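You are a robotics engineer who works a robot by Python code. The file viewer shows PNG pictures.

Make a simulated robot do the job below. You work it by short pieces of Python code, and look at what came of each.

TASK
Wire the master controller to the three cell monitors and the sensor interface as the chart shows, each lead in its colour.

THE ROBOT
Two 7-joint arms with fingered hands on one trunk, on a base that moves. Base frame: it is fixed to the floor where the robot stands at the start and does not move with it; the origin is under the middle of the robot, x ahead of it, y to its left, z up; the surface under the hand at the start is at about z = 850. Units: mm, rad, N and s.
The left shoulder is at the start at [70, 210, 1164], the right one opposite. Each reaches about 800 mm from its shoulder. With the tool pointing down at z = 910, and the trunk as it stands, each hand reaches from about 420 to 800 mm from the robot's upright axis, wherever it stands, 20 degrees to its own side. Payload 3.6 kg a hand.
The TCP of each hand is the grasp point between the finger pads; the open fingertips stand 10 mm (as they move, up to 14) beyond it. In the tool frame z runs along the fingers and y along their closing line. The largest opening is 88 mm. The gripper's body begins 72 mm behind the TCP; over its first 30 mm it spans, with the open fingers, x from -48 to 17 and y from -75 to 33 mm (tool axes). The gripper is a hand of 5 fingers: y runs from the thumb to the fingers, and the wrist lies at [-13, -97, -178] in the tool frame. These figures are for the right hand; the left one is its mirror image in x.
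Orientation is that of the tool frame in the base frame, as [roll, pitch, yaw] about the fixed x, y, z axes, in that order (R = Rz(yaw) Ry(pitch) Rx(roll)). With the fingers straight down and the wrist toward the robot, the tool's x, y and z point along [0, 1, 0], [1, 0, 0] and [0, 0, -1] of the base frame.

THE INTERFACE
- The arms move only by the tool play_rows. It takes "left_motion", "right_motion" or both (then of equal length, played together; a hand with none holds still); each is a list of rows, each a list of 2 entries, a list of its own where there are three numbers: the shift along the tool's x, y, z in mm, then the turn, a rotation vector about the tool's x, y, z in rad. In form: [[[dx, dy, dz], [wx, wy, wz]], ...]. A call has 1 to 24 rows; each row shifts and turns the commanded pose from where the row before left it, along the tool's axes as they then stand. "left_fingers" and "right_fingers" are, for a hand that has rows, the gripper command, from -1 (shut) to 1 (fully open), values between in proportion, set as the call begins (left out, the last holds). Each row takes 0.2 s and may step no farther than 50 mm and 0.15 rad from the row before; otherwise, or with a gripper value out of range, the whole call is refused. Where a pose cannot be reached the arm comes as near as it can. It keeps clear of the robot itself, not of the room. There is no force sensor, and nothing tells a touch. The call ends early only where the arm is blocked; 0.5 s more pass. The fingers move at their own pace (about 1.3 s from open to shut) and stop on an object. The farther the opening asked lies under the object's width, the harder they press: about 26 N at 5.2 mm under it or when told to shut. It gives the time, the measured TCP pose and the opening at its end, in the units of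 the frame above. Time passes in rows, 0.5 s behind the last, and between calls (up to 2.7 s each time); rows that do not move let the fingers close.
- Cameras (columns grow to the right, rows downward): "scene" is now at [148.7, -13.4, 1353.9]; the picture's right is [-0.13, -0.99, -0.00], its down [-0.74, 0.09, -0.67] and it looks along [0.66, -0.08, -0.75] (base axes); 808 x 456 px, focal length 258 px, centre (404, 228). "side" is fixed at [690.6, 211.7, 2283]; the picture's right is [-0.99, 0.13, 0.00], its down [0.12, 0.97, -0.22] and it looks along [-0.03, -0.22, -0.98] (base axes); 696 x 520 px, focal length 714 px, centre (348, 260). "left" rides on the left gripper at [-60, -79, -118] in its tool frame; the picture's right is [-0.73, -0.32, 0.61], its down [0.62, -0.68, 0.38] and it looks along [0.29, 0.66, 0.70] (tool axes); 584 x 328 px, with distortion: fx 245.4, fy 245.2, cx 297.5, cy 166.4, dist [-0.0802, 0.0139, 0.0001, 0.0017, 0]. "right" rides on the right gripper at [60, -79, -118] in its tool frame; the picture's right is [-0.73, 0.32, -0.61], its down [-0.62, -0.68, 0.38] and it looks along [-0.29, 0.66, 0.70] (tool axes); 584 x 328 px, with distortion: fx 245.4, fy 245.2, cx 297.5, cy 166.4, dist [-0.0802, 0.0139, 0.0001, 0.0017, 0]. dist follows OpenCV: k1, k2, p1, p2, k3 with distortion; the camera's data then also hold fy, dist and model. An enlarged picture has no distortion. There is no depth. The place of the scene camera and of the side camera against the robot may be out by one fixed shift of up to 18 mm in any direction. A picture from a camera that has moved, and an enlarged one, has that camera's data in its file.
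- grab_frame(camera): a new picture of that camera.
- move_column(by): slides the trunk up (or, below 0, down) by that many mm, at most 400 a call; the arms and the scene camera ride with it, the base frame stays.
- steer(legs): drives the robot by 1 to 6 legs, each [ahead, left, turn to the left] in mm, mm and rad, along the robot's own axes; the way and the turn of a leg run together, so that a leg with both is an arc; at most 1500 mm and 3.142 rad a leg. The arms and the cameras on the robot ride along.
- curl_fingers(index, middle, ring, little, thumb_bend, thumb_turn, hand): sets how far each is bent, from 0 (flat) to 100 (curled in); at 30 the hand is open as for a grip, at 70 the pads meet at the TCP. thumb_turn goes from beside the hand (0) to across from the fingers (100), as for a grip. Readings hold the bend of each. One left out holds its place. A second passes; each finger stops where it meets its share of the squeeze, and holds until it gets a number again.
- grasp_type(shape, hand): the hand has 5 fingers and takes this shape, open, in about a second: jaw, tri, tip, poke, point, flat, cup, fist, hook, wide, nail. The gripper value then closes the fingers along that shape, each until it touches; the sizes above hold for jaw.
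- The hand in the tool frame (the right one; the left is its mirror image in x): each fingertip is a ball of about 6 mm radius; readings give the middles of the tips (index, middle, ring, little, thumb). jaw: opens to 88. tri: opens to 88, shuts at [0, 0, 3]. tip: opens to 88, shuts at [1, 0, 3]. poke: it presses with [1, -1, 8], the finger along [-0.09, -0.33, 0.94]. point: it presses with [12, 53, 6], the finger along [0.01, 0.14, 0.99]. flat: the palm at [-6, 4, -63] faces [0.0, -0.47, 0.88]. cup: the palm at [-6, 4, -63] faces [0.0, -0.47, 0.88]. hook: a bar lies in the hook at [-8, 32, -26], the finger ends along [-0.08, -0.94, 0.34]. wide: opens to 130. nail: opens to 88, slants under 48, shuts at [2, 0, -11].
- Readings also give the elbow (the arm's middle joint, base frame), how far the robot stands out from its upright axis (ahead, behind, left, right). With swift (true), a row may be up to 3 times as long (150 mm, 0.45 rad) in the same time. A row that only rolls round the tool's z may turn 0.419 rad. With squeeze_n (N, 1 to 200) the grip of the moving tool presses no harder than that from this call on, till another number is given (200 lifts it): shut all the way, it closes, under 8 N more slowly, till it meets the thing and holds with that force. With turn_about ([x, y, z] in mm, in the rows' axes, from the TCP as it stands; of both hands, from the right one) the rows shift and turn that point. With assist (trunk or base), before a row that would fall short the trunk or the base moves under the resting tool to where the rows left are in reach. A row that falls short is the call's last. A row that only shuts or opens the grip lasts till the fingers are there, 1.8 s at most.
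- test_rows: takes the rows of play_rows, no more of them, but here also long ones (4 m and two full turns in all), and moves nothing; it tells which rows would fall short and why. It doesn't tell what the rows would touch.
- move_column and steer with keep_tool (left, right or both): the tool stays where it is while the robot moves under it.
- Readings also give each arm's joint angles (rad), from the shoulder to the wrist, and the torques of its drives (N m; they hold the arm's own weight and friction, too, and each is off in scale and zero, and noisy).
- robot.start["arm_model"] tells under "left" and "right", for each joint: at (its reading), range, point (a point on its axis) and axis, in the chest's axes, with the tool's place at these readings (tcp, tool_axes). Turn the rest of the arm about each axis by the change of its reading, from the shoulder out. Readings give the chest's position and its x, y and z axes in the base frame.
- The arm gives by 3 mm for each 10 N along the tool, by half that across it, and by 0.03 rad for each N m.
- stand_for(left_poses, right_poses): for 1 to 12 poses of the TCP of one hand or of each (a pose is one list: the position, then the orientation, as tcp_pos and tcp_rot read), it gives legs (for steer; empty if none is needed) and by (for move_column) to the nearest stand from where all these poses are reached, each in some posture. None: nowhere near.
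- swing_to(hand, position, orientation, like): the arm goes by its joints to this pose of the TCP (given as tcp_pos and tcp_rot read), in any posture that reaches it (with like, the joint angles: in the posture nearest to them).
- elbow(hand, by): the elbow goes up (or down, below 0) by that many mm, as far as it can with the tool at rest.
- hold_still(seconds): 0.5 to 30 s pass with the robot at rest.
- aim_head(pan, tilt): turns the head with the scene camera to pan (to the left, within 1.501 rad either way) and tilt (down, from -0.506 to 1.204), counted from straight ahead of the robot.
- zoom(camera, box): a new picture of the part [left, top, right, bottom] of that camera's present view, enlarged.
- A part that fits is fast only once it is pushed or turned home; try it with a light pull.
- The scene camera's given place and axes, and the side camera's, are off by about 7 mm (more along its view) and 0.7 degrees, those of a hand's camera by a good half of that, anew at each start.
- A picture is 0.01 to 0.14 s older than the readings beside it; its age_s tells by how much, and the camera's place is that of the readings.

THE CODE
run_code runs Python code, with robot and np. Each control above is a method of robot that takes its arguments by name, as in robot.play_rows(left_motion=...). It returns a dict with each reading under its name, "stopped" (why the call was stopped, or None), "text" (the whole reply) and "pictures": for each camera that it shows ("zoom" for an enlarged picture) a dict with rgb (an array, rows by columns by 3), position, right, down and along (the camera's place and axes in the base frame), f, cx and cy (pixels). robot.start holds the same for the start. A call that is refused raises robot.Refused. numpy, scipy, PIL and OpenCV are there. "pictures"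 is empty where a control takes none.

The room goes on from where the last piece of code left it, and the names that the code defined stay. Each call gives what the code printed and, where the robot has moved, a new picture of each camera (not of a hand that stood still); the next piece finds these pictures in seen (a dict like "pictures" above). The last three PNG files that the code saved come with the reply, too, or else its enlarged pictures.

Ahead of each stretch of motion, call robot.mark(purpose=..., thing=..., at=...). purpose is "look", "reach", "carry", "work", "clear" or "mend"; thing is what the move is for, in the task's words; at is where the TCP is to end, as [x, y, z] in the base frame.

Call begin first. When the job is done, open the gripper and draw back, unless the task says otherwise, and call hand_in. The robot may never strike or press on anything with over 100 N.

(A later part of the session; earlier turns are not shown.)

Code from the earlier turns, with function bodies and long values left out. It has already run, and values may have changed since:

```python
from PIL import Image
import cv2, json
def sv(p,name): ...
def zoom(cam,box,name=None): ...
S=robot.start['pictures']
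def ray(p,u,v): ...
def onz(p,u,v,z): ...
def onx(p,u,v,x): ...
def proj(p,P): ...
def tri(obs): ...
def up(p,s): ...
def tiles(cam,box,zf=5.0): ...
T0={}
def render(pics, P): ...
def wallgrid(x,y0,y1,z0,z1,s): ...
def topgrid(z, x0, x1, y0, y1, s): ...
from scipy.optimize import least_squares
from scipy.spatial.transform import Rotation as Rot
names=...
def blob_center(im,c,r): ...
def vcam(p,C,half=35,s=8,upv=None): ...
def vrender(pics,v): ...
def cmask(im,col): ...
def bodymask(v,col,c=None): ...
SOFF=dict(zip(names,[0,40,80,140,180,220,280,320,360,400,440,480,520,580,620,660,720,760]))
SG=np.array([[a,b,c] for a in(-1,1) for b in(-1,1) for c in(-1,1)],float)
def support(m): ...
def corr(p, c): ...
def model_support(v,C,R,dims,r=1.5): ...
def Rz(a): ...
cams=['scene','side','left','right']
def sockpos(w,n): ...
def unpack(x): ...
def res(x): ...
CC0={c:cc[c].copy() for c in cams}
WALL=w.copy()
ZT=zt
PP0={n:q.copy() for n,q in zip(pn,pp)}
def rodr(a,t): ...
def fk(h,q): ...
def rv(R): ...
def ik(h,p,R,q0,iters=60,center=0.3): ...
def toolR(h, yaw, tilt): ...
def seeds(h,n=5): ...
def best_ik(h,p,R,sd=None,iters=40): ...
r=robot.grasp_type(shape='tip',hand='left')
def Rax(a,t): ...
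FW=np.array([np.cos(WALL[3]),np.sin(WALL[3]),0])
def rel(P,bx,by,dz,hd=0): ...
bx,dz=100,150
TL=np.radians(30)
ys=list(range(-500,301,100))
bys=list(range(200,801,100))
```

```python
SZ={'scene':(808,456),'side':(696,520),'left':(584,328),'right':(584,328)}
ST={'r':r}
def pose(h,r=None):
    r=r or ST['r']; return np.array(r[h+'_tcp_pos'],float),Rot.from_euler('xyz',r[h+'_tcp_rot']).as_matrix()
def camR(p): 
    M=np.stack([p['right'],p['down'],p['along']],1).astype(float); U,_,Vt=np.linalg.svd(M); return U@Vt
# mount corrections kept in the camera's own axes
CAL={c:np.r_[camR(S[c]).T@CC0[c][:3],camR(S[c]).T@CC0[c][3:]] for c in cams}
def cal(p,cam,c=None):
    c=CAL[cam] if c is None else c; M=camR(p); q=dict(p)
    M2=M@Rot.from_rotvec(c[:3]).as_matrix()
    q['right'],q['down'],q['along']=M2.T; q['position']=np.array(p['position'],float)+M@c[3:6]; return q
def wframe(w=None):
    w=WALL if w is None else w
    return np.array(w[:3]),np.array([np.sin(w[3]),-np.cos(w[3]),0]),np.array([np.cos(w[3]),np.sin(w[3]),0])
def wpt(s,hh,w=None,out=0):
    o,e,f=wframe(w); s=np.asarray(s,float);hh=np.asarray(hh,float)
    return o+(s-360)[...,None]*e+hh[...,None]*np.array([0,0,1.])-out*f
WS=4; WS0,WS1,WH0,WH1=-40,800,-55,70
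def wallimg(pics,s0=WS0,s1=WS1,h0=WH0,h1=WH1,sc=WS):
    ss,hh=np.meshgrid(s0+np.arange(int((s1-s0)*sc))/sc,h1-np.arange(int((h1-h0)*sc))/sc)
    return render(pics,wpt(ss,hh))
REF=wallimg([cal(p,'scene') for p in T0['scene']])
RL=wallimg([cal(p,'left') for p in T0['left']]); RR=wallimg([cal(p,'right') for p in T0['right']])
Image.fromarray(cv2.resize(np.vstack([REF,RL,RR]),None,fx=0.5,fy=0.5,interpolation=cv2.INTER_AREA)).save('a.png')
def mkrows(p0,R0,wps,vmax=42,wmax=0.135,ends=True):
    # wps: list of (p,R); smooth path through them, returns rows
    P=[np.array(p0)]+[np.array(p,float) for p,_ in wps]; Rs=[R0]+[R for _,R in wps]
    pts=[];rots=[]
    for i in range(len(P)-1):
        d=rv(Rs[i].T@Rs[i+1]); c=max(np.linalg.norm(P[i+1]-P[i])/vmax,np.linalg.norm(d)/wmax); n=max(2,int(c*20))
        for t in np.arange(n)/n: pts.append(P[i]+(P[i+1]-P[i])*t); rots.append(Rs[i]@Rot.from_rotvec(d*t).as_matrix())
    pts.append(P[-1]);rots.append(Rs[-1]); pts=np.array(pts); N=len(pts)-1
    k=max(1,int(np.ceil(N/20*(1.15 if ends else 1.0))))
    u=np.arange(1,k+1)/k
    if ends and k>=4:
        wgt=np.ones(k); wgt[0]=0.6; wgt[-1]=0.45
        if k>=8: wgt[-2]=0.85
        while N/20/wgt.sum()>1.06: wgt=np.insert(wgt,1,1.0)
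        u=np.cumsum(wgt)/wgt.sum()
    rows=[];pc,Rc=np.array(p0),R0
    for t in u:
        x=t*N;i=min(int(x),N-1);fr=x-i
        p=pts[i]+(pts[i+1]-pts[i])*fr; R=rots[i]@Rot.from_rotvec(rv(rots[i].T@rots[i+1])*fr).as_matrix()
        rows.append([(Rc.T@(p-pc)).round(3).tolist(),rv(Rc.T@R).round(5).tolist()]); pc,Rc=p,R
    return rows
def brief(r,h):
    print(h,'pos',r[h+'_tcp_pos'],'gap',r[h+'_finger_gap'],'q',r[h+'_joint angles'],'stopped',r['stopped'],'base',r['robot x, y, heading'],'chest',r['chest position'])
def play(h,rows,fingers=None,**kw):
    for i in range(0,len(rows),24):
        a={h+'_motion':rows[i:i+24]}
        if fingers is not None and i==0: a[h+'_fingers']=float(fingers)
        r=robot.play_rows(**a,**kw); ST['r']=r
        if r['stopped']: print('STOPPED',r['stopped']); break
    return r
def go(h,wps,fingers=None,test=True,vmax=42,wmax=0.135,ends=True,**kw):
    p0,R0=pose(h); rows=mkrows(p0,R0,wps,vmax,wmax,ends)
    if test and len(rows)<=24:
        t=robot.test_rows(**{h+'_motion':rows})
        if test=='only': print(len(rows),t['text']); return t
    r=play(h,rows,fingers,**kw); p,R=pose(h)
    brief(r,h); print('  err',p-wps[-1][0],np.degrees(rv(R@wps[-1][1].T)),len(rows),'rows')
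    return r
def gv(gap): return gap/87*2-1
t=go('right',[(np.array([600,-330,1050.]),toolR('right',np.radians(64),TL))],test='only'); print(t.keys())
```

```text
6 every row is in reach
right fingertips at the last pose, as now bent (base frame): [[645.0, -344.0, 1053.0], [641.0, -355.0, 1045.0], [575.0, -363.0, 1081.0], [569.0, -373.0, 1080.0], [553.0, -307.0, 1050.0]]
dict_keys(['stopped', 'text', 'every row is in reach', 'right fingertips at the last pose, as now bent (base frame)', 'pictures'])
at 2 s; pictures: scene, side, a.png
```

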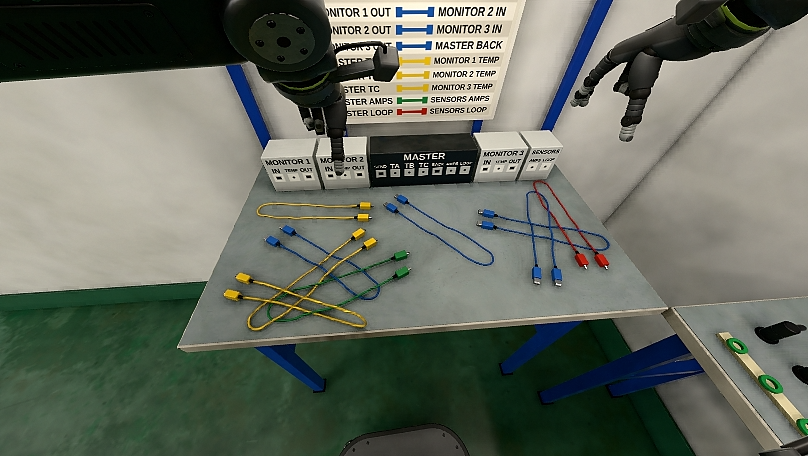

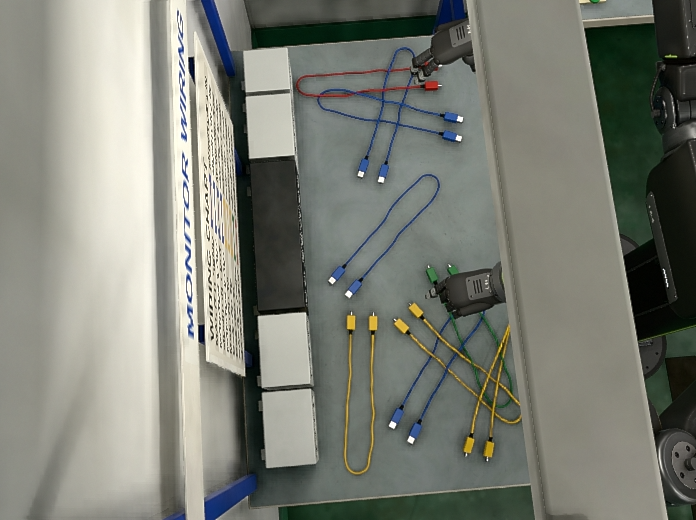

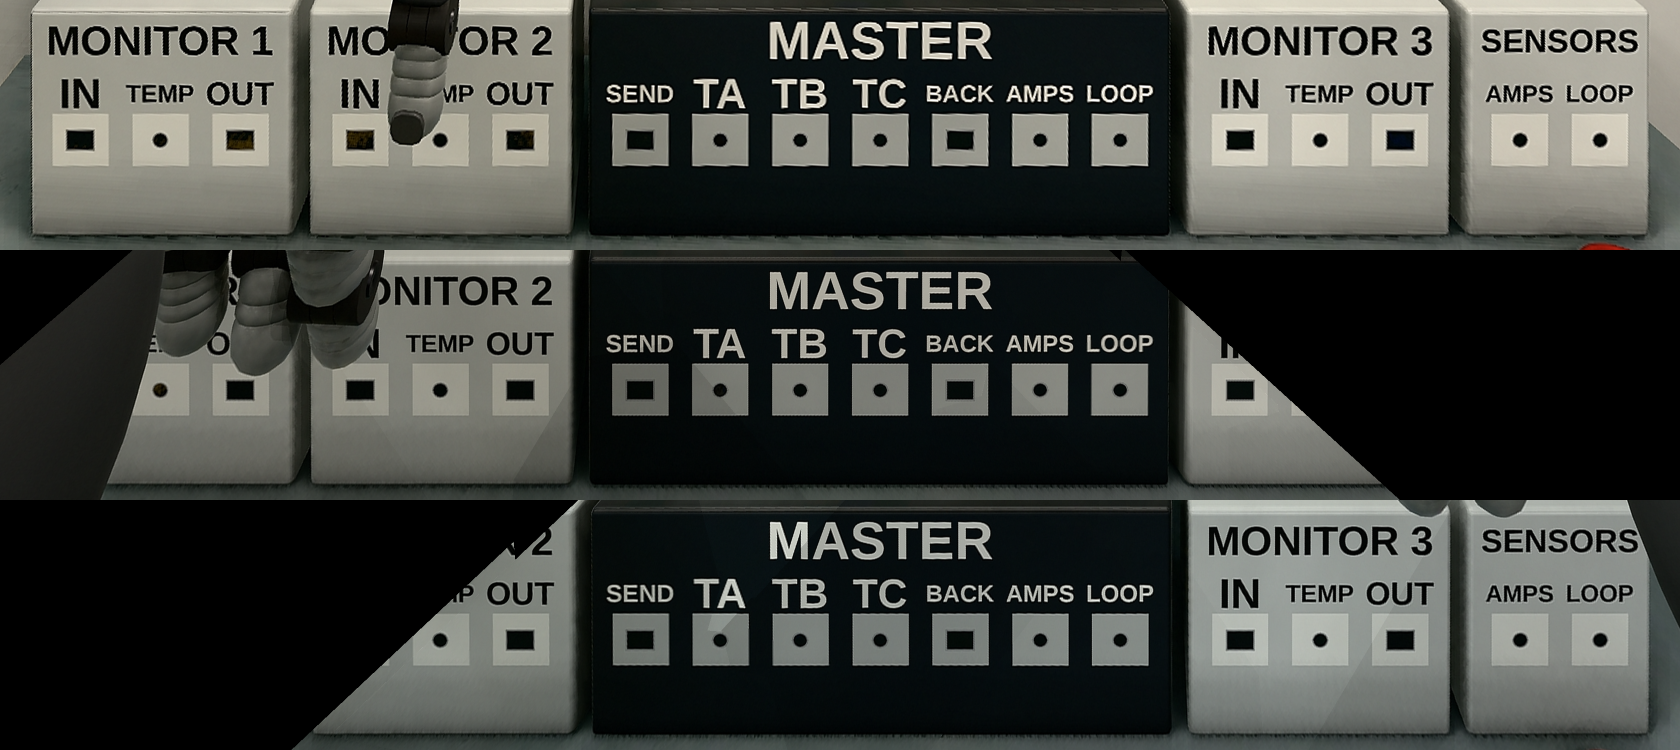

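```python
def wpx(s,h): return int((s-WS0)*WS),int((WH1-h)*WS)
# mend the reference texture where the thumb hid it
a,b=wpx(140-18,34);c,d=wpx(180+20,-20); a2,_=wpx(580-18,34); REF[b:d,a:c]=REF[b:d,a2:a2+c-a]
a,b=wpx(120,62);c,d=wpx(215,34); a2,_=wpx(560,62); REF[b:d,a:c]=REF[b:d,a2:a2+c-a]
q=PP0['B3a']
robot.mark(purpose='reach',thing='plug of a blue lead',at=[float(q[0]),float(q[1]),862])
robot.grasp_type(shape='tip',hand='right')
r=robot.move_column(by=150)
r=robot.steer(legs=[[100,100,0]]); ST['r']=r; brief(r,'right')
Rg=toolR('right',q[2],TL)
r=go('right',[(np.array([q[0],q[1],ZT+75]),Rg)],fingers=gv(32))
print(r['text'])
```

```text
right pos [567.1, -219.1, 1334.8] gap 83.0 q [-0.082, 2.145, 0.415, 1.97, 1.843, -1.063, 0.649] stopped None base [96.8, 97.1, 0.0] chest [99.8, 94.7, 1313.7]
right pos [604.7, -284.6, 959.0] gap 31.9 q [-1.173, 2.019, 0.281, 1.752, -0.412, -0.283, 3.007] stopped None base [96.8, 97.1, 0.0] chest [102.4, 94.9, 1316.1]
  err [-3.28  6.47 31.73] [-2.13  0.67  2.03] 12 rows
clock: 10.6
left_tcp_pos: [597.8, 143.7, 1291.2]
left_tcp_rot: [-3.14, -0.004, 1.574]
left_finger_gap: 87.7
left_shape: tip
left_bend: [30.0, 93.0, 95.0, 96.0, 30.0, 97.0]
left_fingertips: [[-0.5, 49.0, 2.5], [7.7, -3.1, -38.9], [21.0, -6.0, -45.4], [31.4, -7.4, -52.1], [-0.7, -50.7, 1.2]]
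left_joint angles: [2.145, 0.517, -1.731, 1.906, 1.445, -1.408, 1.405]
left_joint torques: [11.94, 0.63, 5.37, -3.21, -0.53, 0.13, 0.11]
left_elbow: [407.3, 433.7, 1465.8]
right_tcp_pos: [604.7, -284.6, 959.0]
right_tcp_rot: [3.136, -0.485, 1.16]
right_finger_gap: 31.9
right_shape: tip
right_bend: [54.0, 93.0, 95.0, 96.0, 55.0, 100.0]
right_fingertips: [[0.7, 22.7, 4.3], [-7.2, -2.1, -39.0], [-19.8, -6.2, -46.5], [-31.1, -7.6, -52.4], [0.5, -22.7, 1.9]]
right_joint angles: [-1.173, 2.019, 0.281, 1.752, -0.412, -0.283, 3.007]
right_joint torques: [8.96, 4.09, 3.46, -1.66, 0.11, -0.4, 0.06]
right_elbow: [307.7, -384.7, 1344.0]
right hand out of reach, approached as far as the arm can: row 11 (row 11: joint 1, 7 at its end (1 is at the shoulder); short by 16.0 mm and 0.017 rad)
right joints allow a turn about the tool's z of: [0.873, 0.0]
trunk travel left (down, up): [-849.0, 91.0]
robot x, y, heading: [96.8, 97.1, 0.0]
stands out: [557.0, 267.0, 397.0, 556.0]
chest position: [102.4, 94.9, 1316.1]
chest axes: [[1.0, 0.0019, -0.0026], [-0.0019, 1.0, 0.0012], [0.0026, -0.0012, 1.0]]
head pan, tilt: [-0.127, 0.838]
at 11 s; pictures: scene, right, left, side
```

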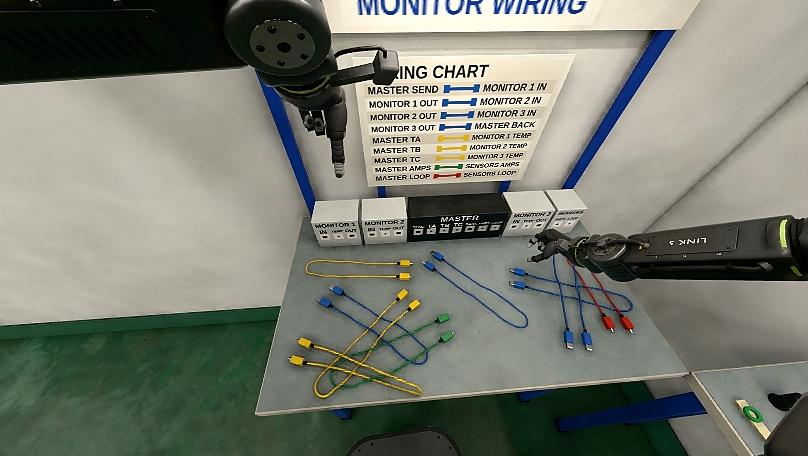

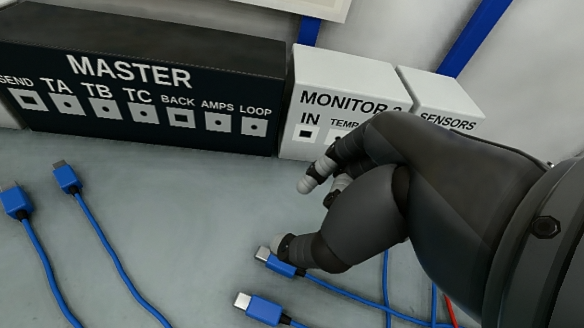

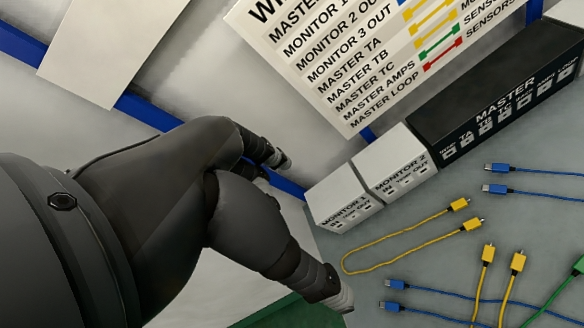

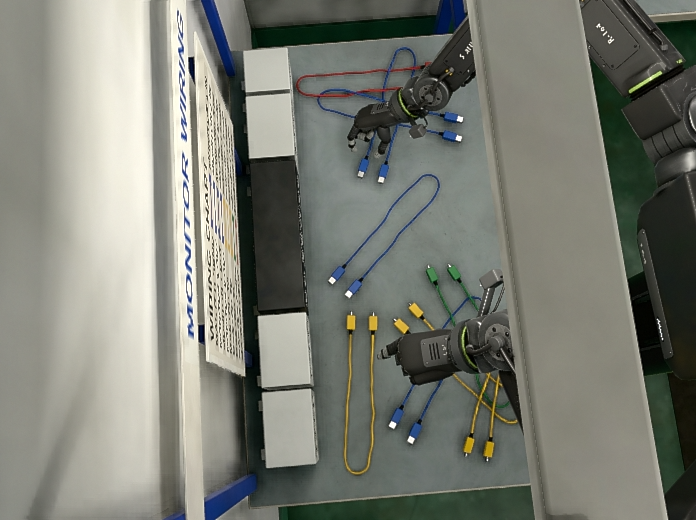

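```python
def chest(r=None):
    r=r or ST['r']; return np.array(r['chest position']),np.array(r['chest axes']).T
def tochest(p,R,r=None):
    c,M=chest(r); return M.T@(np.asarray(p)-c),M.T@R
def postures(h,p,R,n=30):
    pc,Rc=tochest(p,R); out=[]
    for q0 in seeds(h,n):
        q,err,mg,Pn=ik(h,pc,Rc,q0,60)
        if err<1 and not any(np.abs(q-o[1]).max()<0.35 for o in out): out.append((mg.min(),q,Pn[3]+chest()[0]))
    for o in sorted(out,key=lambda o:-o[0])[:8]: print('  ',round(o[0],2),o[1],'elbow',o[2].round())
q=PP0['B3a']
print('pick');postures('right',[q[0],q[1],860],Rg)
Ri=toolR('right',WALL[3],TL)
for n in ['M3OUT','BACK']:
    print(n);postures('right',sockpos(WALL,n)-FW*20,Ri)
```

```text
pick
   1.08 [ 0.49  1.15 -1.16  1.43  0.47 -0.18  1.62] elbow [ 251. -383. 1190.]
   1.0 [ 0.06  0.92 -0.4   1.43  0.94 -0.42  0.75] elbow [ 208. -352. 1124.]
   0.7 [-0.02  0.57  0.08  1.43  0.88 -0.71  0.33] elbow [ 195. -283. 1060.]
   0.55 [ 0.21  1.05 -0.72  1.43 -2.31  0.29 -2.08] elbow [ 227. -372. 1157.]
   0.42 [ 1.14  1.13 -2.07  1.43  2.44  0.23 -0.02] elbow [ 302. -382. 1240.]
   0.16 [1.34 0.04 2.4  1.43 2.64 1.15 1.57] elbow [ 463. -146. 1228.]
   0.14 [ 0.24  0.02  0.77  1.43 -2.62  1.14  2.87] elbow [ 264. -141. 1024.]
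   0.12 [ 0.98 -0.19  1.84  1.43 -0.15 -1.3  -1.12] elbow [ 420.  -84. 1139.]
M3OUT
   0.47 [ 0.57  0.2   0.35  0.97 -0.59 -0.95  1.58] elbow [ 356. -184. 1081.]
   0.41 [ 0.69  0.01  0.78  0.97  2.27  0.79 -1.79] elbow [ 382. -138. 1095.]
   0.39 [ 1.21  0.78 -1.92  0.97 -2.47  0.91 -0.49] elbow [ 387. -311. 1223.]
   0.35 [ 0.55  0.47 -0.19  0.97 -0.21 -1.06  1.89] elbow [ 339. -249. 1097.]
   0.35 [ 0.73  0.72 -0.88  0.97  0.19 -1.06  2.24] elbow [ 347. -300. 1147.]
   0.33 [ 1.34 -0.03  2.23  0.97  0.74  0.11 -1.68] elbow [ 465. -127. 1229.]
   0.28 [ 1.17 -0.12  1.84  0.97  1.53  0.29 -2.11] elbow [ 450. -106. 1190.]
   0.27 [ 0.96 -0.13  1.41  0.97  1.87  0.51 -2.04] elbow [ 425. -103. 1145.]
BACK
   0.22 [ 0.5  -0.16  0.13  1.13 -0.91 -1.19  1.87] elbow [ 342.  -68. 1065.]
   0.17 [ 1.35  0.4  -2.17  1.13 -2.31  1.24 -0.14] elbow [ 451. -211. 1237.]
   0.15 [ 0.52 -0.25  0.28  1.13  2.12  1.12 -1.33] elbow [ 344.  -47. 1071.]
at 11 s; pictures: none, as the robot has not moved
```

```python
def frame(cam): return robot.grab_frame(camera=cam)['pictures'][cam]
def zoom_at(cam,base,P,zf=6.0):
    W,H=SZ[cam]; uv=proj(cal(base,cam),P); w,h=W/zf,H/zf
    x=float(np.clip(uv[0]-w/2,0,W-w));y=float(np.clip(uv[1]-h/2,0,H-h))
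    return zoom(cam,[x,y,x+w,y+h])
def cover(cam,base,Ps,zf,pad=4):
    uv=proj(cal(base,cam),np.array(Ps)); W,H=SZ[cam]
    lo=np.clip(uv.min(0)-pad,0,[W,H]);hi=np.clip(uv.max(0)+pad,0,[W,H])
    w,h=W/zf,H/zf; c=(lo+hi)/2
    if hi[0]-lo[0]<w: lo[0],hi[0]=c[0]-w/2,c[0]+w/2
    if hi[1]-lo[1]<h: lo[1],hi[1]=c[1]-h/2,c[1]+h/2
    return tiles(cam,[lo[0],lo[1],hi[0]-1e-6,hi[1]-1e-6],zf)
SN={}
SN['r1']=dict(cam='right',base=frame('right'),t=tiles('right',[0,30,490,328],3),r=ST['r'])
SN['l1']=dict(cam='left',base=frame('left'),t=tiles('left',[300,60,584,328],4),r=ST['r'])
SN['s1']=dict(cam='scene',base=frame('scene'),t=tiles('scene',[285,190,640,400],5),r=ST['r'])
qc=np.array(ST['r']['right_joint angles']); c,M=chest()
for like,P in [([0.06,0.92,-0.4,1.43,0.94,-0.42,0.75],[q[0],q[1],950]),([0.49,1.15,-1.16,1.43,0.47,-0.18,1.62],[q[0],q[1],950])]:
    qt,err,mg,_=ik('right',*tochest(P,Rg),like,center=0); print(qt,err)
    for t in np.linspace(0,1,9):
        p,R,_,Pn=fk('right',qc+(qt-qc)*t); print((M@p+c).round(),(M@Pn[5]+c).round(),(M@(p+R@[60,-79,-118])+c).round())
```

```text
[-0.02  1.08 -0.25  1.7   0.91 -0.59  0.94] 4.892103073708005e-05
[ 604. -283.  960.] [ 477. -330. 1110.] [ 530. -253. 1091.]
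[ 608. -341.  984.] [ 467. -361. 1128.] [ 529. -291. 1107.]
[ 602. -386.  999.] [ 454. -384. 1138.] [ 523. -322. 1115.]
[ 591. -417. 1002.] [ 443. -399. 1139.] [ 517. -343. 1115.]
[ 580. -430.  993.] [ 435. -405. 1134.] [ 511. -352. 1108.]
[ 574. -423.  978.] [ 434. -401. 1124.] [ 510. -349. 1097.]
[ 577. -396.  962.] [ 441. -389. 1112.] [ 513. -332. 1087.]
[ 589. -351.  950.] [ 455. -368. 1103.] [ 522. -303. 1081.]
[ 608. -291.  950.] [ 477. -339. 1098.] [ 534. -263. 1082.]
[ 0.67  1.35 -1.24  1.7   0.68 -0.32  1.53] 1.8264911599746804e-06
[ 604. -283.  960.] [ 477. -330. 1110.] [ 530. -253. 1091.]
[ 599. -349.  984.] [ 463. -369. 1133.] [ 524. -300. 1110.]
[ 584. -397.  997.] [ 445. -398. 1144.] [ 512. -335. 1119.]
[ 568. -424.  997.] [ 428. -415. 1144.] [ 500. -357. 1118.]
[ 557. -430.  987.] [ 419. -420. 1135.] [ 492. -364. 1110.]
[ 556. -416.  971.] [ 419. -413. 1121.] [ 492. -356. 1098.]
[ 565. -385.  956.] [ 430. -395. 1107.] [ 500. -334. 1086.]
[ 584. -342.  948.] [ 450. -370. 1098.] [ 515. -302. 1080.]
[ 608. -291.  950.] [ 477. -339. 1098.] [ 534. -263. 1082.]
at 11 s; pictures: 129_zoom.png, 130_zoom.png, 131_zoom.png
```

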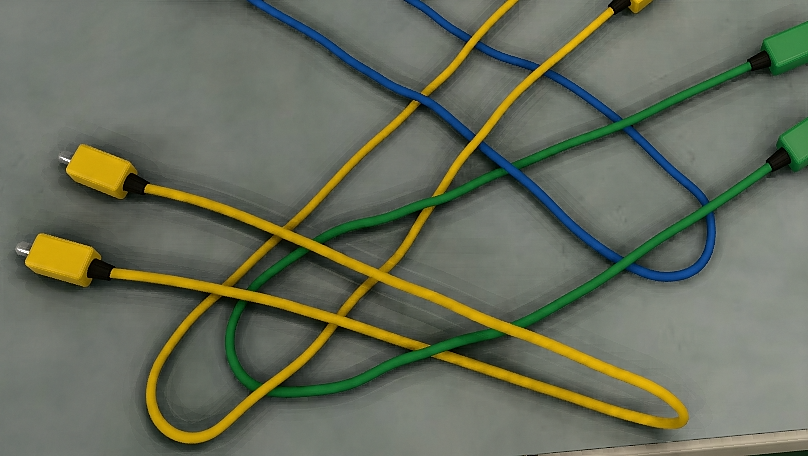

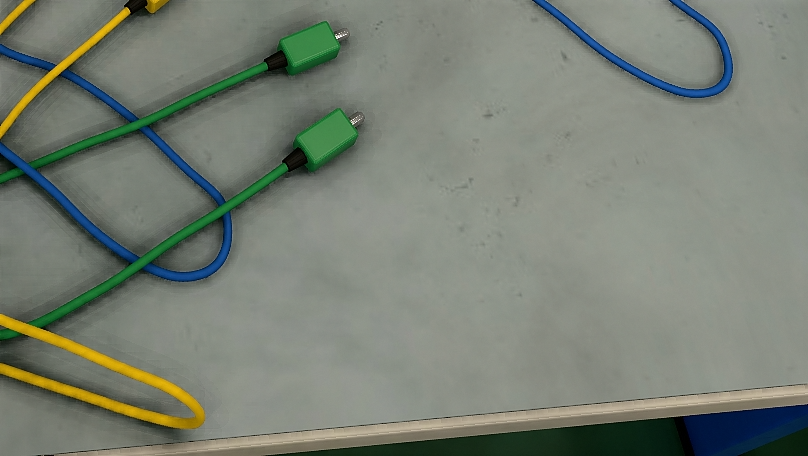

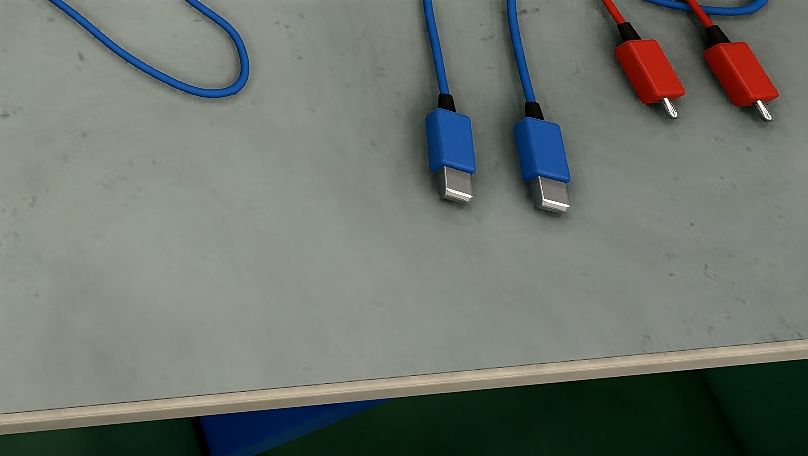

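```python
def swing(h,p,R,like):
    r=robot.swing_to(hand=h,position=[float(v) for v in p],orientation=Rot.from_matrix(R).as_euler('xyz').tolist(),like=[float(v) for v in like]); ST['r']=r
    brief(r,h); p2,R2=pose(h); print('  err',p2-p,np.degrees(rv(R2@R.T))); return r
robot.mark(purpose='mend',thing='plug of a blue lead',at=[float(q[0]),float(q[1]),925])
P=np.array([q[0],q[1],925.])
qt,err,mg,_=ik('right',*tochest(P,Rg),[0.0,0.7,-0.05,1.6,0.9,-0.7,0.5],center=0); print(qt)
r=swing('right',P,Rg,qt)
SN['r2']=dict(cam='right',base=frame('right'),t=tiles('right',[0,0,400,328],3),r=ST['r'])
sv(SN['r2']['base'],'a.png')
```

```text
[-0.06  0.76  0.03  1.63  0.88 -0.78  0.6 ]
right pos [610.1, -292.8, 924.0] gap 31.9 q [-0.058, 0.759, 0.037, 1.632, 0.885, -0.782, 0.595] stopped None base [96.8, 97.2, 0.0] chest [100.9, 95.1, 1313.7]
  err [ 2.12 -1.73 -1.  ] [0.18 0.06 0.03]
at 13 s; pictures: scene, right, side, a.png
```

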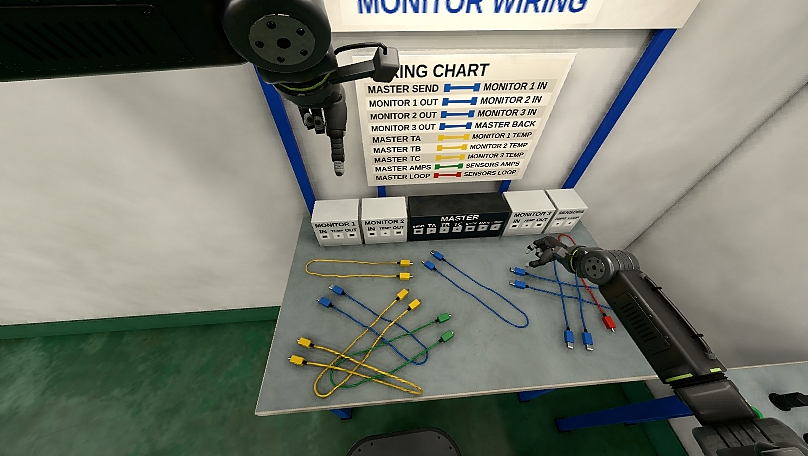

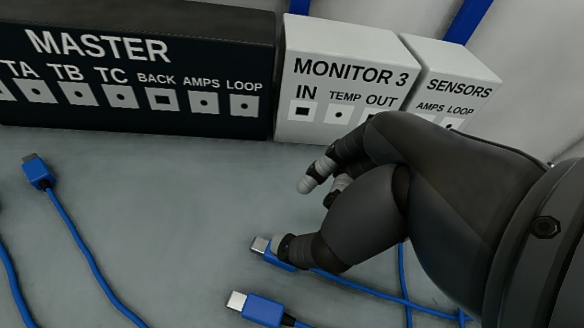

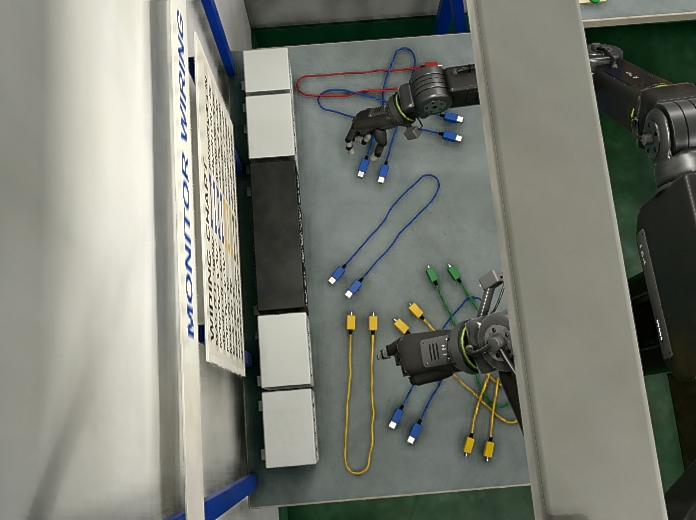

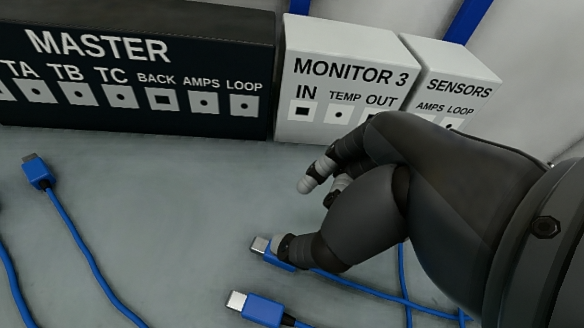

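```python
FEAT=[(SOFF[n],0,17,15.5) for n in names]+[(SOFF[n],23,17,9) for n in names]+[(s,49,18,11) for s in (0,40,80,140,180,220,360,400,440,580,620,660,720,760)]
REFg=REF.astype(np.float32).mean(2)
def prep(g): 
    g=np.sqrt(np.maximum(g,0)+4); return cv2.GaussianBlur(g,(0,0),1.5)-cv2.GaussianBlur(g,(0,0),10)
REFp=prep(REFg)
def wallmatch(pics,rad=8,th=0.8,feats=None):
    # pics: corrected pictures of one view; returns list of (s,h,s_seen,h_seen,score)
    o=np.array(pics[0]['position']); out=[]
    for (s,h,hw,hh) in (feats or FEAT):
        P=wpt(s,h)
        ok=False
        for p in pics:
            if (P-p['position'])@p['along']>0:
                uv=proj(p,P);H,W=p['rgb'].shape[:2]
                if 0<uv[0]<W and 0<uv[1]<H: ok=True
        d=P-o; d/=np.linalg.norm(d)
        if not ok or d@wframe()[2]<0.13: continue
        m=rad+6
        im=wallimg(pics,s-hw-m,s+hw+m,h-hh-m,h+hh+m); g=prep(im.astype(np.float32).mean(2))[6*WS:-6*WS,6*WS:-6*WS]
        a,b=wpx(s-hw,h+hh); T=REFp[b:b+int(2*hh*WS),a:a+int(2*hw*WS)]
        c=cv2.matchTemplate(g,T,cv2.TM_CCOEFF_NORMED); j,i=np.unravel_index(c.argmax(),c.shape)
        if c[j,i]<th or not(0<i<c.shape[1]-1 and 0<j<c.shape[0]-1): continue
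        di=0.5*(c[j,i-1]-c[j,i+1])/(c[j,i-1]-2*c[j,i]+c[j,i+1]); dj=0.5*(c[j-1,i]-c[j+1,i])/(c[j-1,i]-2*c[j,i]+c[j+1,i])
        out.append((s,h,s+(i+di)/WS-rad,h-((j+dj)/WS-rad),c[j,i]))
    return np.array(out).reshape(-1,5)
def wallobs(sn,c=None,rad=8,th=0.8,feats=None):
    pics=[cal(p,sn['cam'],c) for p in sn['t']]; m=wallmatch(pics,rad,th,feats)
    d=wpt(m[:,2],m[:,3])-pics[0]['position']; d=d@camR(pics[0]); d/=np.linalg.norm(d,axis=1)[:,None]
    sn['wall']=(m[:,:2],d); sn['m']=m; return m
def wallres(sn,c,w=None):
    sh,d=sn['wall']; p=cal(sn['t'][0],sn['cam'],c)
    X=(wpt(sh[:,0],sh[:,1],w)-p['position'])@camR(p)
    return (X-d*(X*d).sum(1)[:,None]).ravel()
def locate(sn,sr=0.004,st=2.0,c0=None):
    c0=CAL[sn['cam']] if c0 is None else c0
    f=lambda c: np.r_[wallres(sn,c)/0.1,(c-c0)/np.array([sr]*3+[st]*3)]
    s=least_squares(f,c0,x_scale=[0.001]*3+[1]*3,loss='soft_l1'); sn['c']=s.x
    return s.x,np.sqrt(np.mean(wallres(sn,s.x)**2)*3) if len(sn['m']) else 0
SN['r0']=dict(cam='right',base=S['right'],t=T0['right'],r=robot.start);SN['l0']=dict(cam='left',base=S['left'],t=T0['left'],r=robot.start);SN['s0']=dict(cam='scene',base=S['scene'],t=T0['scene'],r=robot.start)
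for k,sn in SN.items():
    m=wallobs(sn); c,e=locate(sn,0.01,5)
    print(k,len(m),'mean shift',(m[:,2:4]-m[:,:2]).mean(0),'score',m[:,4].mean().round(2),'rot',np.degrees(c[:3]),'t',c[3:],'rms',round(e,3))
```

```text
r1 24 mean shift [ 0.52 -2.9 ] score 0.97 rot [ 0.08  0.11 -0.17] t [-0.87 -1.67 -0.82] rms 0.045
l1 35 mean shift [0.37 1.11] score 0.97 rot [ 0.22  0.02 -0.22] t [-0.79 -1.84 -2.95] rms 0.072
s1 50 mean shift [-0.33  0.67] score 0.98 rot [-0.51  0.26 -0.46] t [-10.19  -2.12   9.04] rms 0.051
r2 23 mean shift [ 1.09 -2.69] score 0.98 rot [ 0.14  0.11 -0.13] t [-1.8  -1.38 -0.83] rms 0.048
r0 34 mean shift [0.09 0.06] score 0.99 rot [ 0.11  0.33 -0.12] t [-1.37  0.61 -0.87] rms 0.053
l0 25 mean shift [-0.03  0.05] score 0.98 rot [ 0.18  0.08 -0.27] t [-0.39 -2.59 -1.56] rms 0.053
s0 48 mean shift [0.01 0.  ] score 0.99 rot [-0.5   0.26 -0.46] t [-10.24  -2.46  10.28] rms 0.031
at 13 s; pictures: none, as the robot has not moved
```

```python
def joint(keys,sig_t=0.4,sig_r=0.0012,verbose=True):
    cs=['right','left','scene']
    def up_(x): return {c:x[6*i:6*i+6] for i,c in enumerate(cs)},x[18:22],x[22:].reshape(-1,6)
    def f(x):
        mc,w,e=up_(x); r=[]
        for c in cs:
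            sr,st=(0.009,10) if c=='scene' else (0.005,2.5)
            r.append(mc[c]/np.array([sr]*3+[st]*3))
        for k,ee in zip(keys,e):
            sn=SN[k]; r.append(ee/np.array([sig_r]*3+[sig_t]*3)); r.append(wallres(sn,mc[sn['cam']]+ee,w)/0.15)
        return np.concatenate(r)
    x0=np.r_[CAL['right'],CAL['left'],CAL['scene'],WALL,np.zeros(6*len(keys))]
    xs=np.r_[np.tile([0.001]*3+[1]*3,3),[1,1,1,0.001],np.tile([0.001]*3+[1]*3,len(keys))]
    s=least_squares(f,x0,x_scale=xs,loss='soft_l1'); mc,w,e=up_(s.x)
    sd=np.sqrt(np.diag(np.linalg.inv(s.jac.T@s.jac)))
    if verbose:
        for i,c in enumerate(cs): print(c,np.degrees(mc[c][:3]),mc[c][3:],'+-',sd[6*i+3:6*i+6])
        print('wall',w[:3],np.degrees(w[3]),'+-',sd[18:21])
        for k,ee in zip(keys,e): print(k,np.degrees(ee[:3]),ee[3:])
    return mc,w,e
mc,w2,e=joint(list(SN))
```

```text
right [-0.02  0.24 -0.03] [-3.15 -0.21 -0.33] +- [1.15 1.05 1.83]
left [ 0.28  0.13 -0.11] [-0.91 -0.8  -0.27] +- [1.42 1.28 1.72]
scene [-0.52  0.37 -0.33] [-12.73  -1.26  10.96] +- [1.56 1.47 1.88]
wall [752.63 -96.64 900.69] -2.629493019380701 +- [1.58 1.22 1.42]
r1 [ 0.02 -0.01 -0.01] [ 0.42 -0.11  0.11]
l1 [ 0.02 -0.02  0.02] [-0.23  0.07 -0.56]
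s1 [-0.01  0.01 -0.  ] [ 0.07  0.04 -0.43]
r2 [ 0.02 -0.03  0.01] [-0.29  0.01  0.02]
r0 [-0.05  0.07  0.  ] [-0.11  0.09 -0.15]
l0 [-0.    0.03 -0.03] [ 0.2  -0.09  0.53]
s0 [-0. -0. -0.] [-0.08 -0.04  0.47]
at 13 s; pictures: none, as the robot has not moved
```

```python
def setwall(w):
    # move the world model with the wall
    global WALL,ZT,FW
    Rr=Rz(w[3]-WALL[3]); o=np.array(WALL[:3]); n=np.array(w[:3])
    for k,q in PP0.items():
        P=Rr@(np.array([q[0],q[1],0])-o)+n; PP0[k]=np.array([P[0],P[1],q[2]+w[3]-WALL[3]])
    p=cal(S['side'],'side'); M2=Rr@camR(p); pos=Rr@(p['position']-o)+n; M=camR(S['side'])
    CAL['side']=np.r_[rv(M.T@M2),M.T@(pos-S['side']['position'])]
    ZT=ZT+w[2]-WALL[2]; WALL=np.array(w); FW=wframe()[2]
setwall(w2); CAL.update({k:v.copy() for k,v in mc.items()})
def tips(h,r=None):
    r=r or ST['r']; p,R=pose(h,r); return p+np.array(r[h+'_fingertips'])@R.T
def circ(im,v,P,rad,col=(255,0,255)):
    uv=proj(v,P); D=np.linalg.norm(P-v['position'])
    cv2.circle(im,(int((uv[0]-.5)*16),int((uv[1]-.5)*16)),int(rad*v['f']/D*16),col,1,cv2.LINE_AA,4)
BASE={'side':S['side']}
def view(cam,P,half=40,s=7,zf=6,base=None,c=None,upv=None):
    base=base or frame(cam)
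    v=vcam(cal(base,cam,c),P,half,s,upv)
    corners=[P+half*(a*v['right']+b*v['down'])*0.9 for a in(-1,1) for b in(-1,1)]
    t=cover(cam,base,corners,zf,0)
    v=vrender([cal(p,cam,c) for p in t],v); v['tiles']=t; v['cam']=cam; return v
tp=tips('right'); C=(tp[0]+tp[4])/2; ims=[]
for cam,zf in [('right',3),('scene',6),('side',6)]:
    v=view(cam,C,42,7,zf); im=cv2.convertScaleAbs(v['rgb'],alpha=1.5)
    for t_ in (tp[0],tp[4]): circ(im,v,t_,6)
    ims.append(im)
Image.fromarray(np.hstack(ims)).save('a.png')
```

```text
at 13 s; pictures: a.png
```

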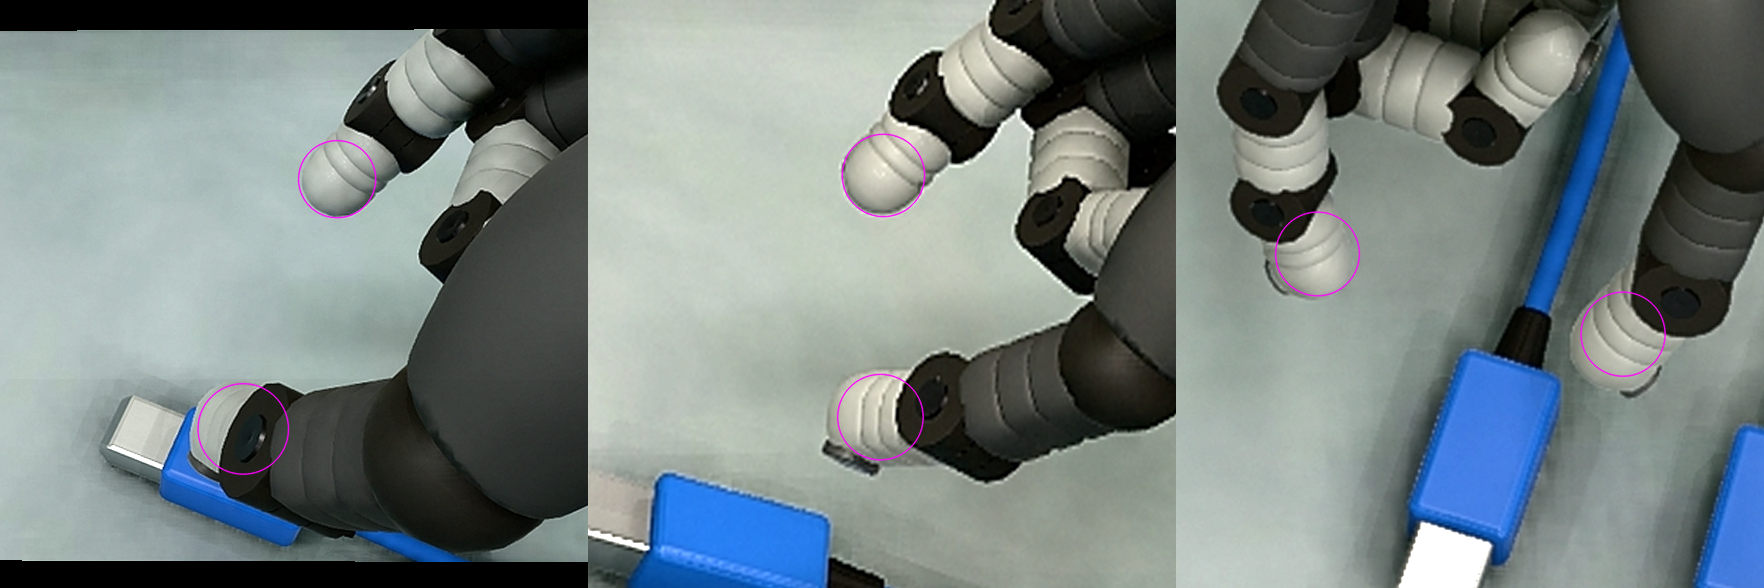

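```python
DIM={'B':np.array([27.6,15.6,13.5]),'Y':np.array([28.2,15.4,13.5])}; DIM['G']=DIM['R']=DIM['Y']
TIPL={'B':14.0,'Y':8.5,'G':8.5,'R':8.5}
def grasp_pose(h,q,back=5.0,hz=10.5,tilt=None):
    f=np.array([np.cos(q[2]),np.sin(q[2]),0])
    return np.array([q[0],q[1],ZT+hz])-back*f,toolR(h,q[2],TL if tilt is None else tilt)
def go(h,wps,fingers=None,test=True,vmax=42,wmax=0.135,ends=True,quiet=False,**kw):
    p0,R0=pose(h); rows=mkrows(p0,R0,wps,vmax,wmax,ends)
    if test:
        t=robot.test_rows(**{h+'_motion':rows[:24]})
        ok='every row is in reach' in t['text']
        if test=='only' or not ok:
            print(len(rows),t['text'])
            if test=='only': return ok
            raise RuntimeError('not in reach')
    r=play(h,rows,fingers,**kw); p,R=pose(h)
    if not quiet: brief(r,h)
    for l in r['text'].split('\n'):
        if 'reach' in l or 'block' in l: print('!!',l)
    print('  err',p-wps[-1][0],np.degrees(rv(R@wps[-1][1].T)),len(rows),'rows')
    return r
def line3(im,v,A,B,col):
    a,b=(proj(v,np.array([A,B]))-0.5)*16; cv2.line(im,(int(a[0]),int(a[1])),(int(b[0]),int(b[1])),col,1,cv2.LINE_AA,4)
def drawbox(im,v,C,R,d,col):
    P=C+(SG*np.array(d)/2)@R.T
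    for i in range(8):
        for j in range(i):
            if np.abs(SG[i]-SG[j]).sum()==2: line3(im,v,P[i],P[j],col)
def drawplug(im,v,C,R,col):
    d=DIM[col]; drawbox(im,v,C,R,d,(255,0,255)); L=TIPL[col]
    if col=='B': drawbox(im,v,C+R[:,0]*(d[0]/2+L/2),R,[L,12,8],(255,60,0))
    else: line3(im,v,C+R[:,0]*d[0]/2,C+R[:,0]*(d[0]/2+L),(255,0,0)); circ(im,v,C+R[:,0]*(d[0]/2+L-2.2),2.2,(255,0,0))
def bright(im):
    return cv2.convertScaleAbs(im,alpha=float(np.clip(215/max(np.percentile(im,98),1),1,2.2)))
q=PP0['B3a']; Pg,Rg=grasp_pose('right',q)
robot.mark(purpose='reach',thing='plug of a blue lead',at=Pg.tolist())
r=go('right',[(Pg,Rg)],fingers=gv(26),vmax=18)
print(r['right_fingertips'],tips('right')[[0,4]]-[0,0,ZT])
C=np.array([q[0],q[1],ZT+6.75]); ims=[]
for cam,zf in [('right',2.5),('scene',6),('side',6)]:
    v=view(cam,C,38,7,zf); im=bright(v['rgb']); drawplug(im,v,C,Rz(q[2]),'B')
    for t_ in tips('right')[[0,4]]: circ(im,v,t_,6)
    ims.append(im)
Image.fromarray(np.hstack(ims)).save('a.png')
```

```text
right pos [602.2, -293.1, 861.9] gap 27.8 q [-0.049, 0.693, -0.03, 1.464, 0.918, -0.628, 0.457] stopped None base [96.8, 97.1, 0.0] chest [100.9, 95.2, 1313.7]
  err [-2.86  1.19  0.95] [-0.11 -0.15  0.19] 5 rows
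[[-0.5, 19.3, 3.0], [-7.2, -2.1, -39.0], [-19.8, -6.2, -46.5], [-31.1, -7.6, -52.4], [-0.2, -20.3, 1.6]] [[ 620.06 -300.51    8.66]
 [ 584.18 -283.73    9.9 ]]
at 16 s; pictures: scene, right, side, a.png
```

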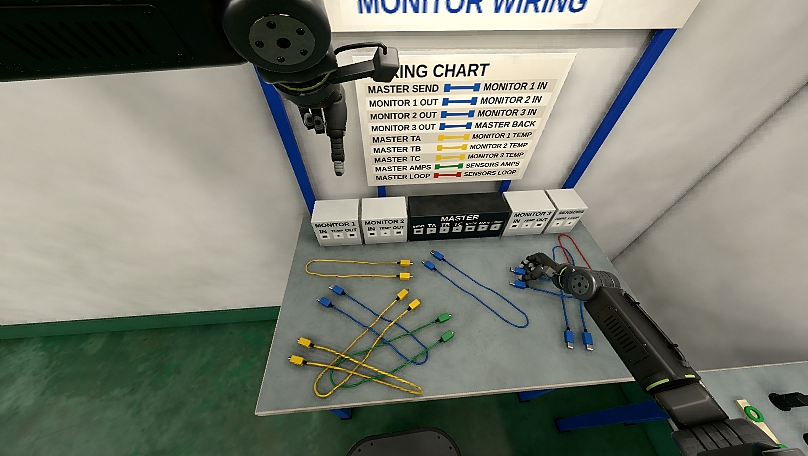

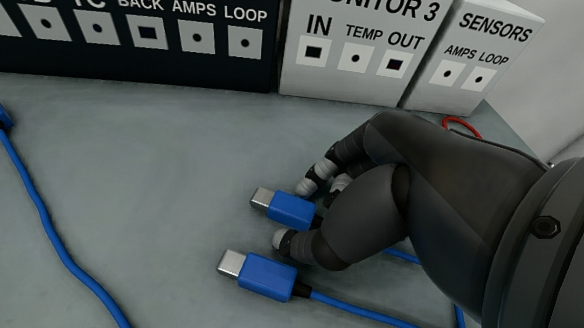

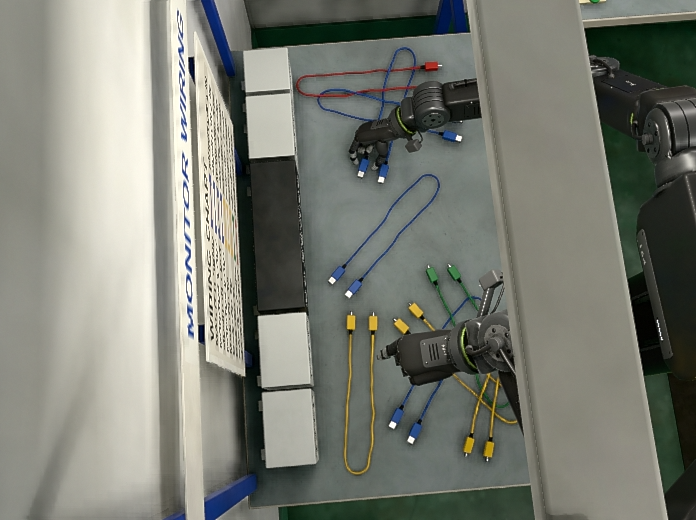

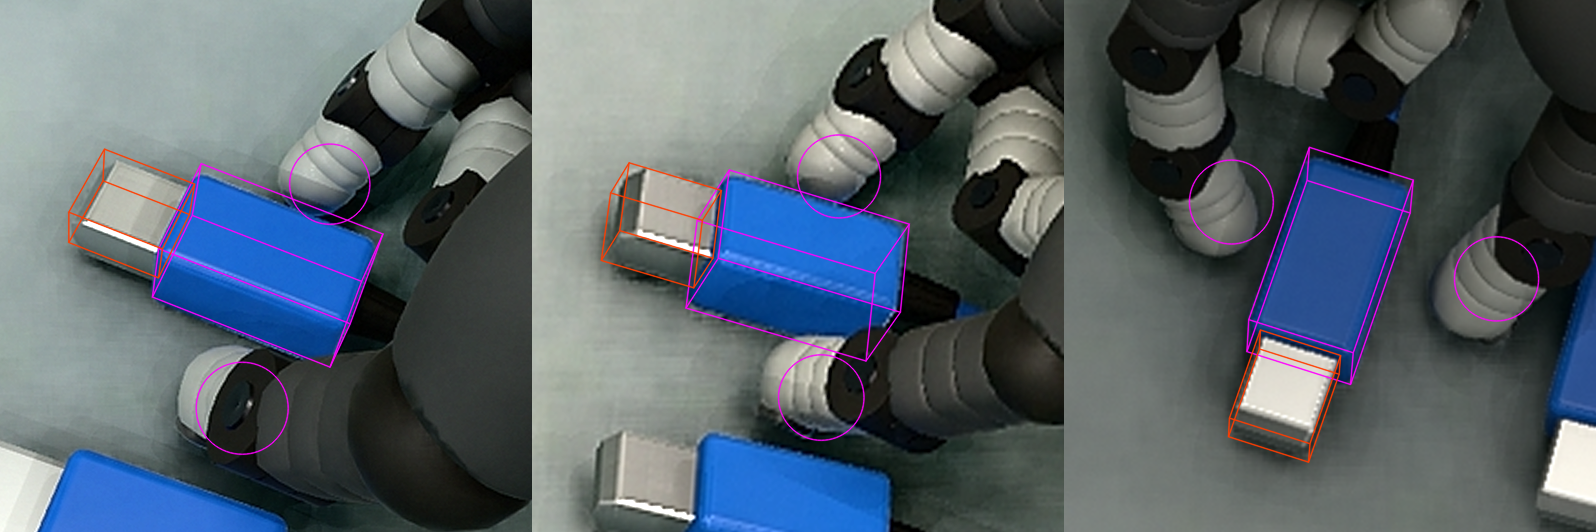

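```python
g=robot.grab_frame(camera='right'); print(g['text'])
print({a:b for a,b in g['pictures']['right'].items() if a!='rgb'})
r2=robot.hold_still(seconds=0.5); print(r2['text'])
```

```text
taken
{'position': array([ 528. , -263.9,  992.8]), 'right': array([-0.11, -0.98,  0.16]), 'down': array([-0.76, -0.02, -0.65]), 'along': array([ 0.64, -0.2 , -0.74]), 'f': 245.4, 'cx': 297.5, 'cy': 166.4, 'fy': 245.2, 'dist': array([-0.08,  0.01,  0.  ,  0.  ,  0.  ]), 'model': 'radial', 'age_s': 0.032}
clock: 16.2
left_tcp_pos: [597.8, 143.9, 1291.2]
left_tcp_rot: [-3.14, -0.002, 1.574]
left_finger_gap: 87.7
left_shape: tip
left_bend: [30.0, 93.0, 95.0, 96.0, 30.0, 97.0]
left_fingertips: [[-0.5, 49.0, 2.5], [7.7, -3.1, -38.9], [21.0, -6.0, -45.4], [31.4, -7.4, -52.1], [-0.7, -50.7, 1.2]]
left_joint angles: [2.147, 0.515, -1.73, 1.899, 1.45, -1.41, 1.4]
left_joint torques: [12.31, 0.12, 5.37, -3.04, -0.55, 0.11, 0.14]
left_elbow: [407.1, 436.6, 1466.6]
right_tcp_pos: [602.1, -293.1, 861.9]
right_tcp_rot: [3.138, -0.523, 1.124]
right_finger_gap: 27.8
right_shape: tip
right_bend: [58.0, 93.0, 95.0, 96.0, 58.0, 100.0]
right_fingertips: [[-0.5, 19.3, 3.0], [-7.2, -2.1, -39.0], [-19.8, -6.2, -46.5], [-31.1, -7.6, -52.4], [-0.2, -20.3, 1.6]]
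right_joint angles: [-0.051, 0.693, -0.03, 1.464, 0.918, -0.628, 0.457]
right_joint torques: [5.38, 7.33, 3.77, 3.14, 0.29, 0.55, 0.13]
right_elbow: [188.3, -310.1, 1075.0]
trunk travel left (down, up): [-849.0, 91.0]
robot x, y, heading: [96.8, 97.1, 0.0]
stands out: [557.0, 267.0, 397.0, 491.0]
chest position: [100.9, 95.2, 1313.7]
chest axes: [[1.0, 0.0019, -0.0023], [-0.0019, 1.0, 0.0009], [0.0023, -0.0009, 1.0]]
head pan, tilt: [-0.127, 0.838]
at 16 s; pictures: scene, side
```

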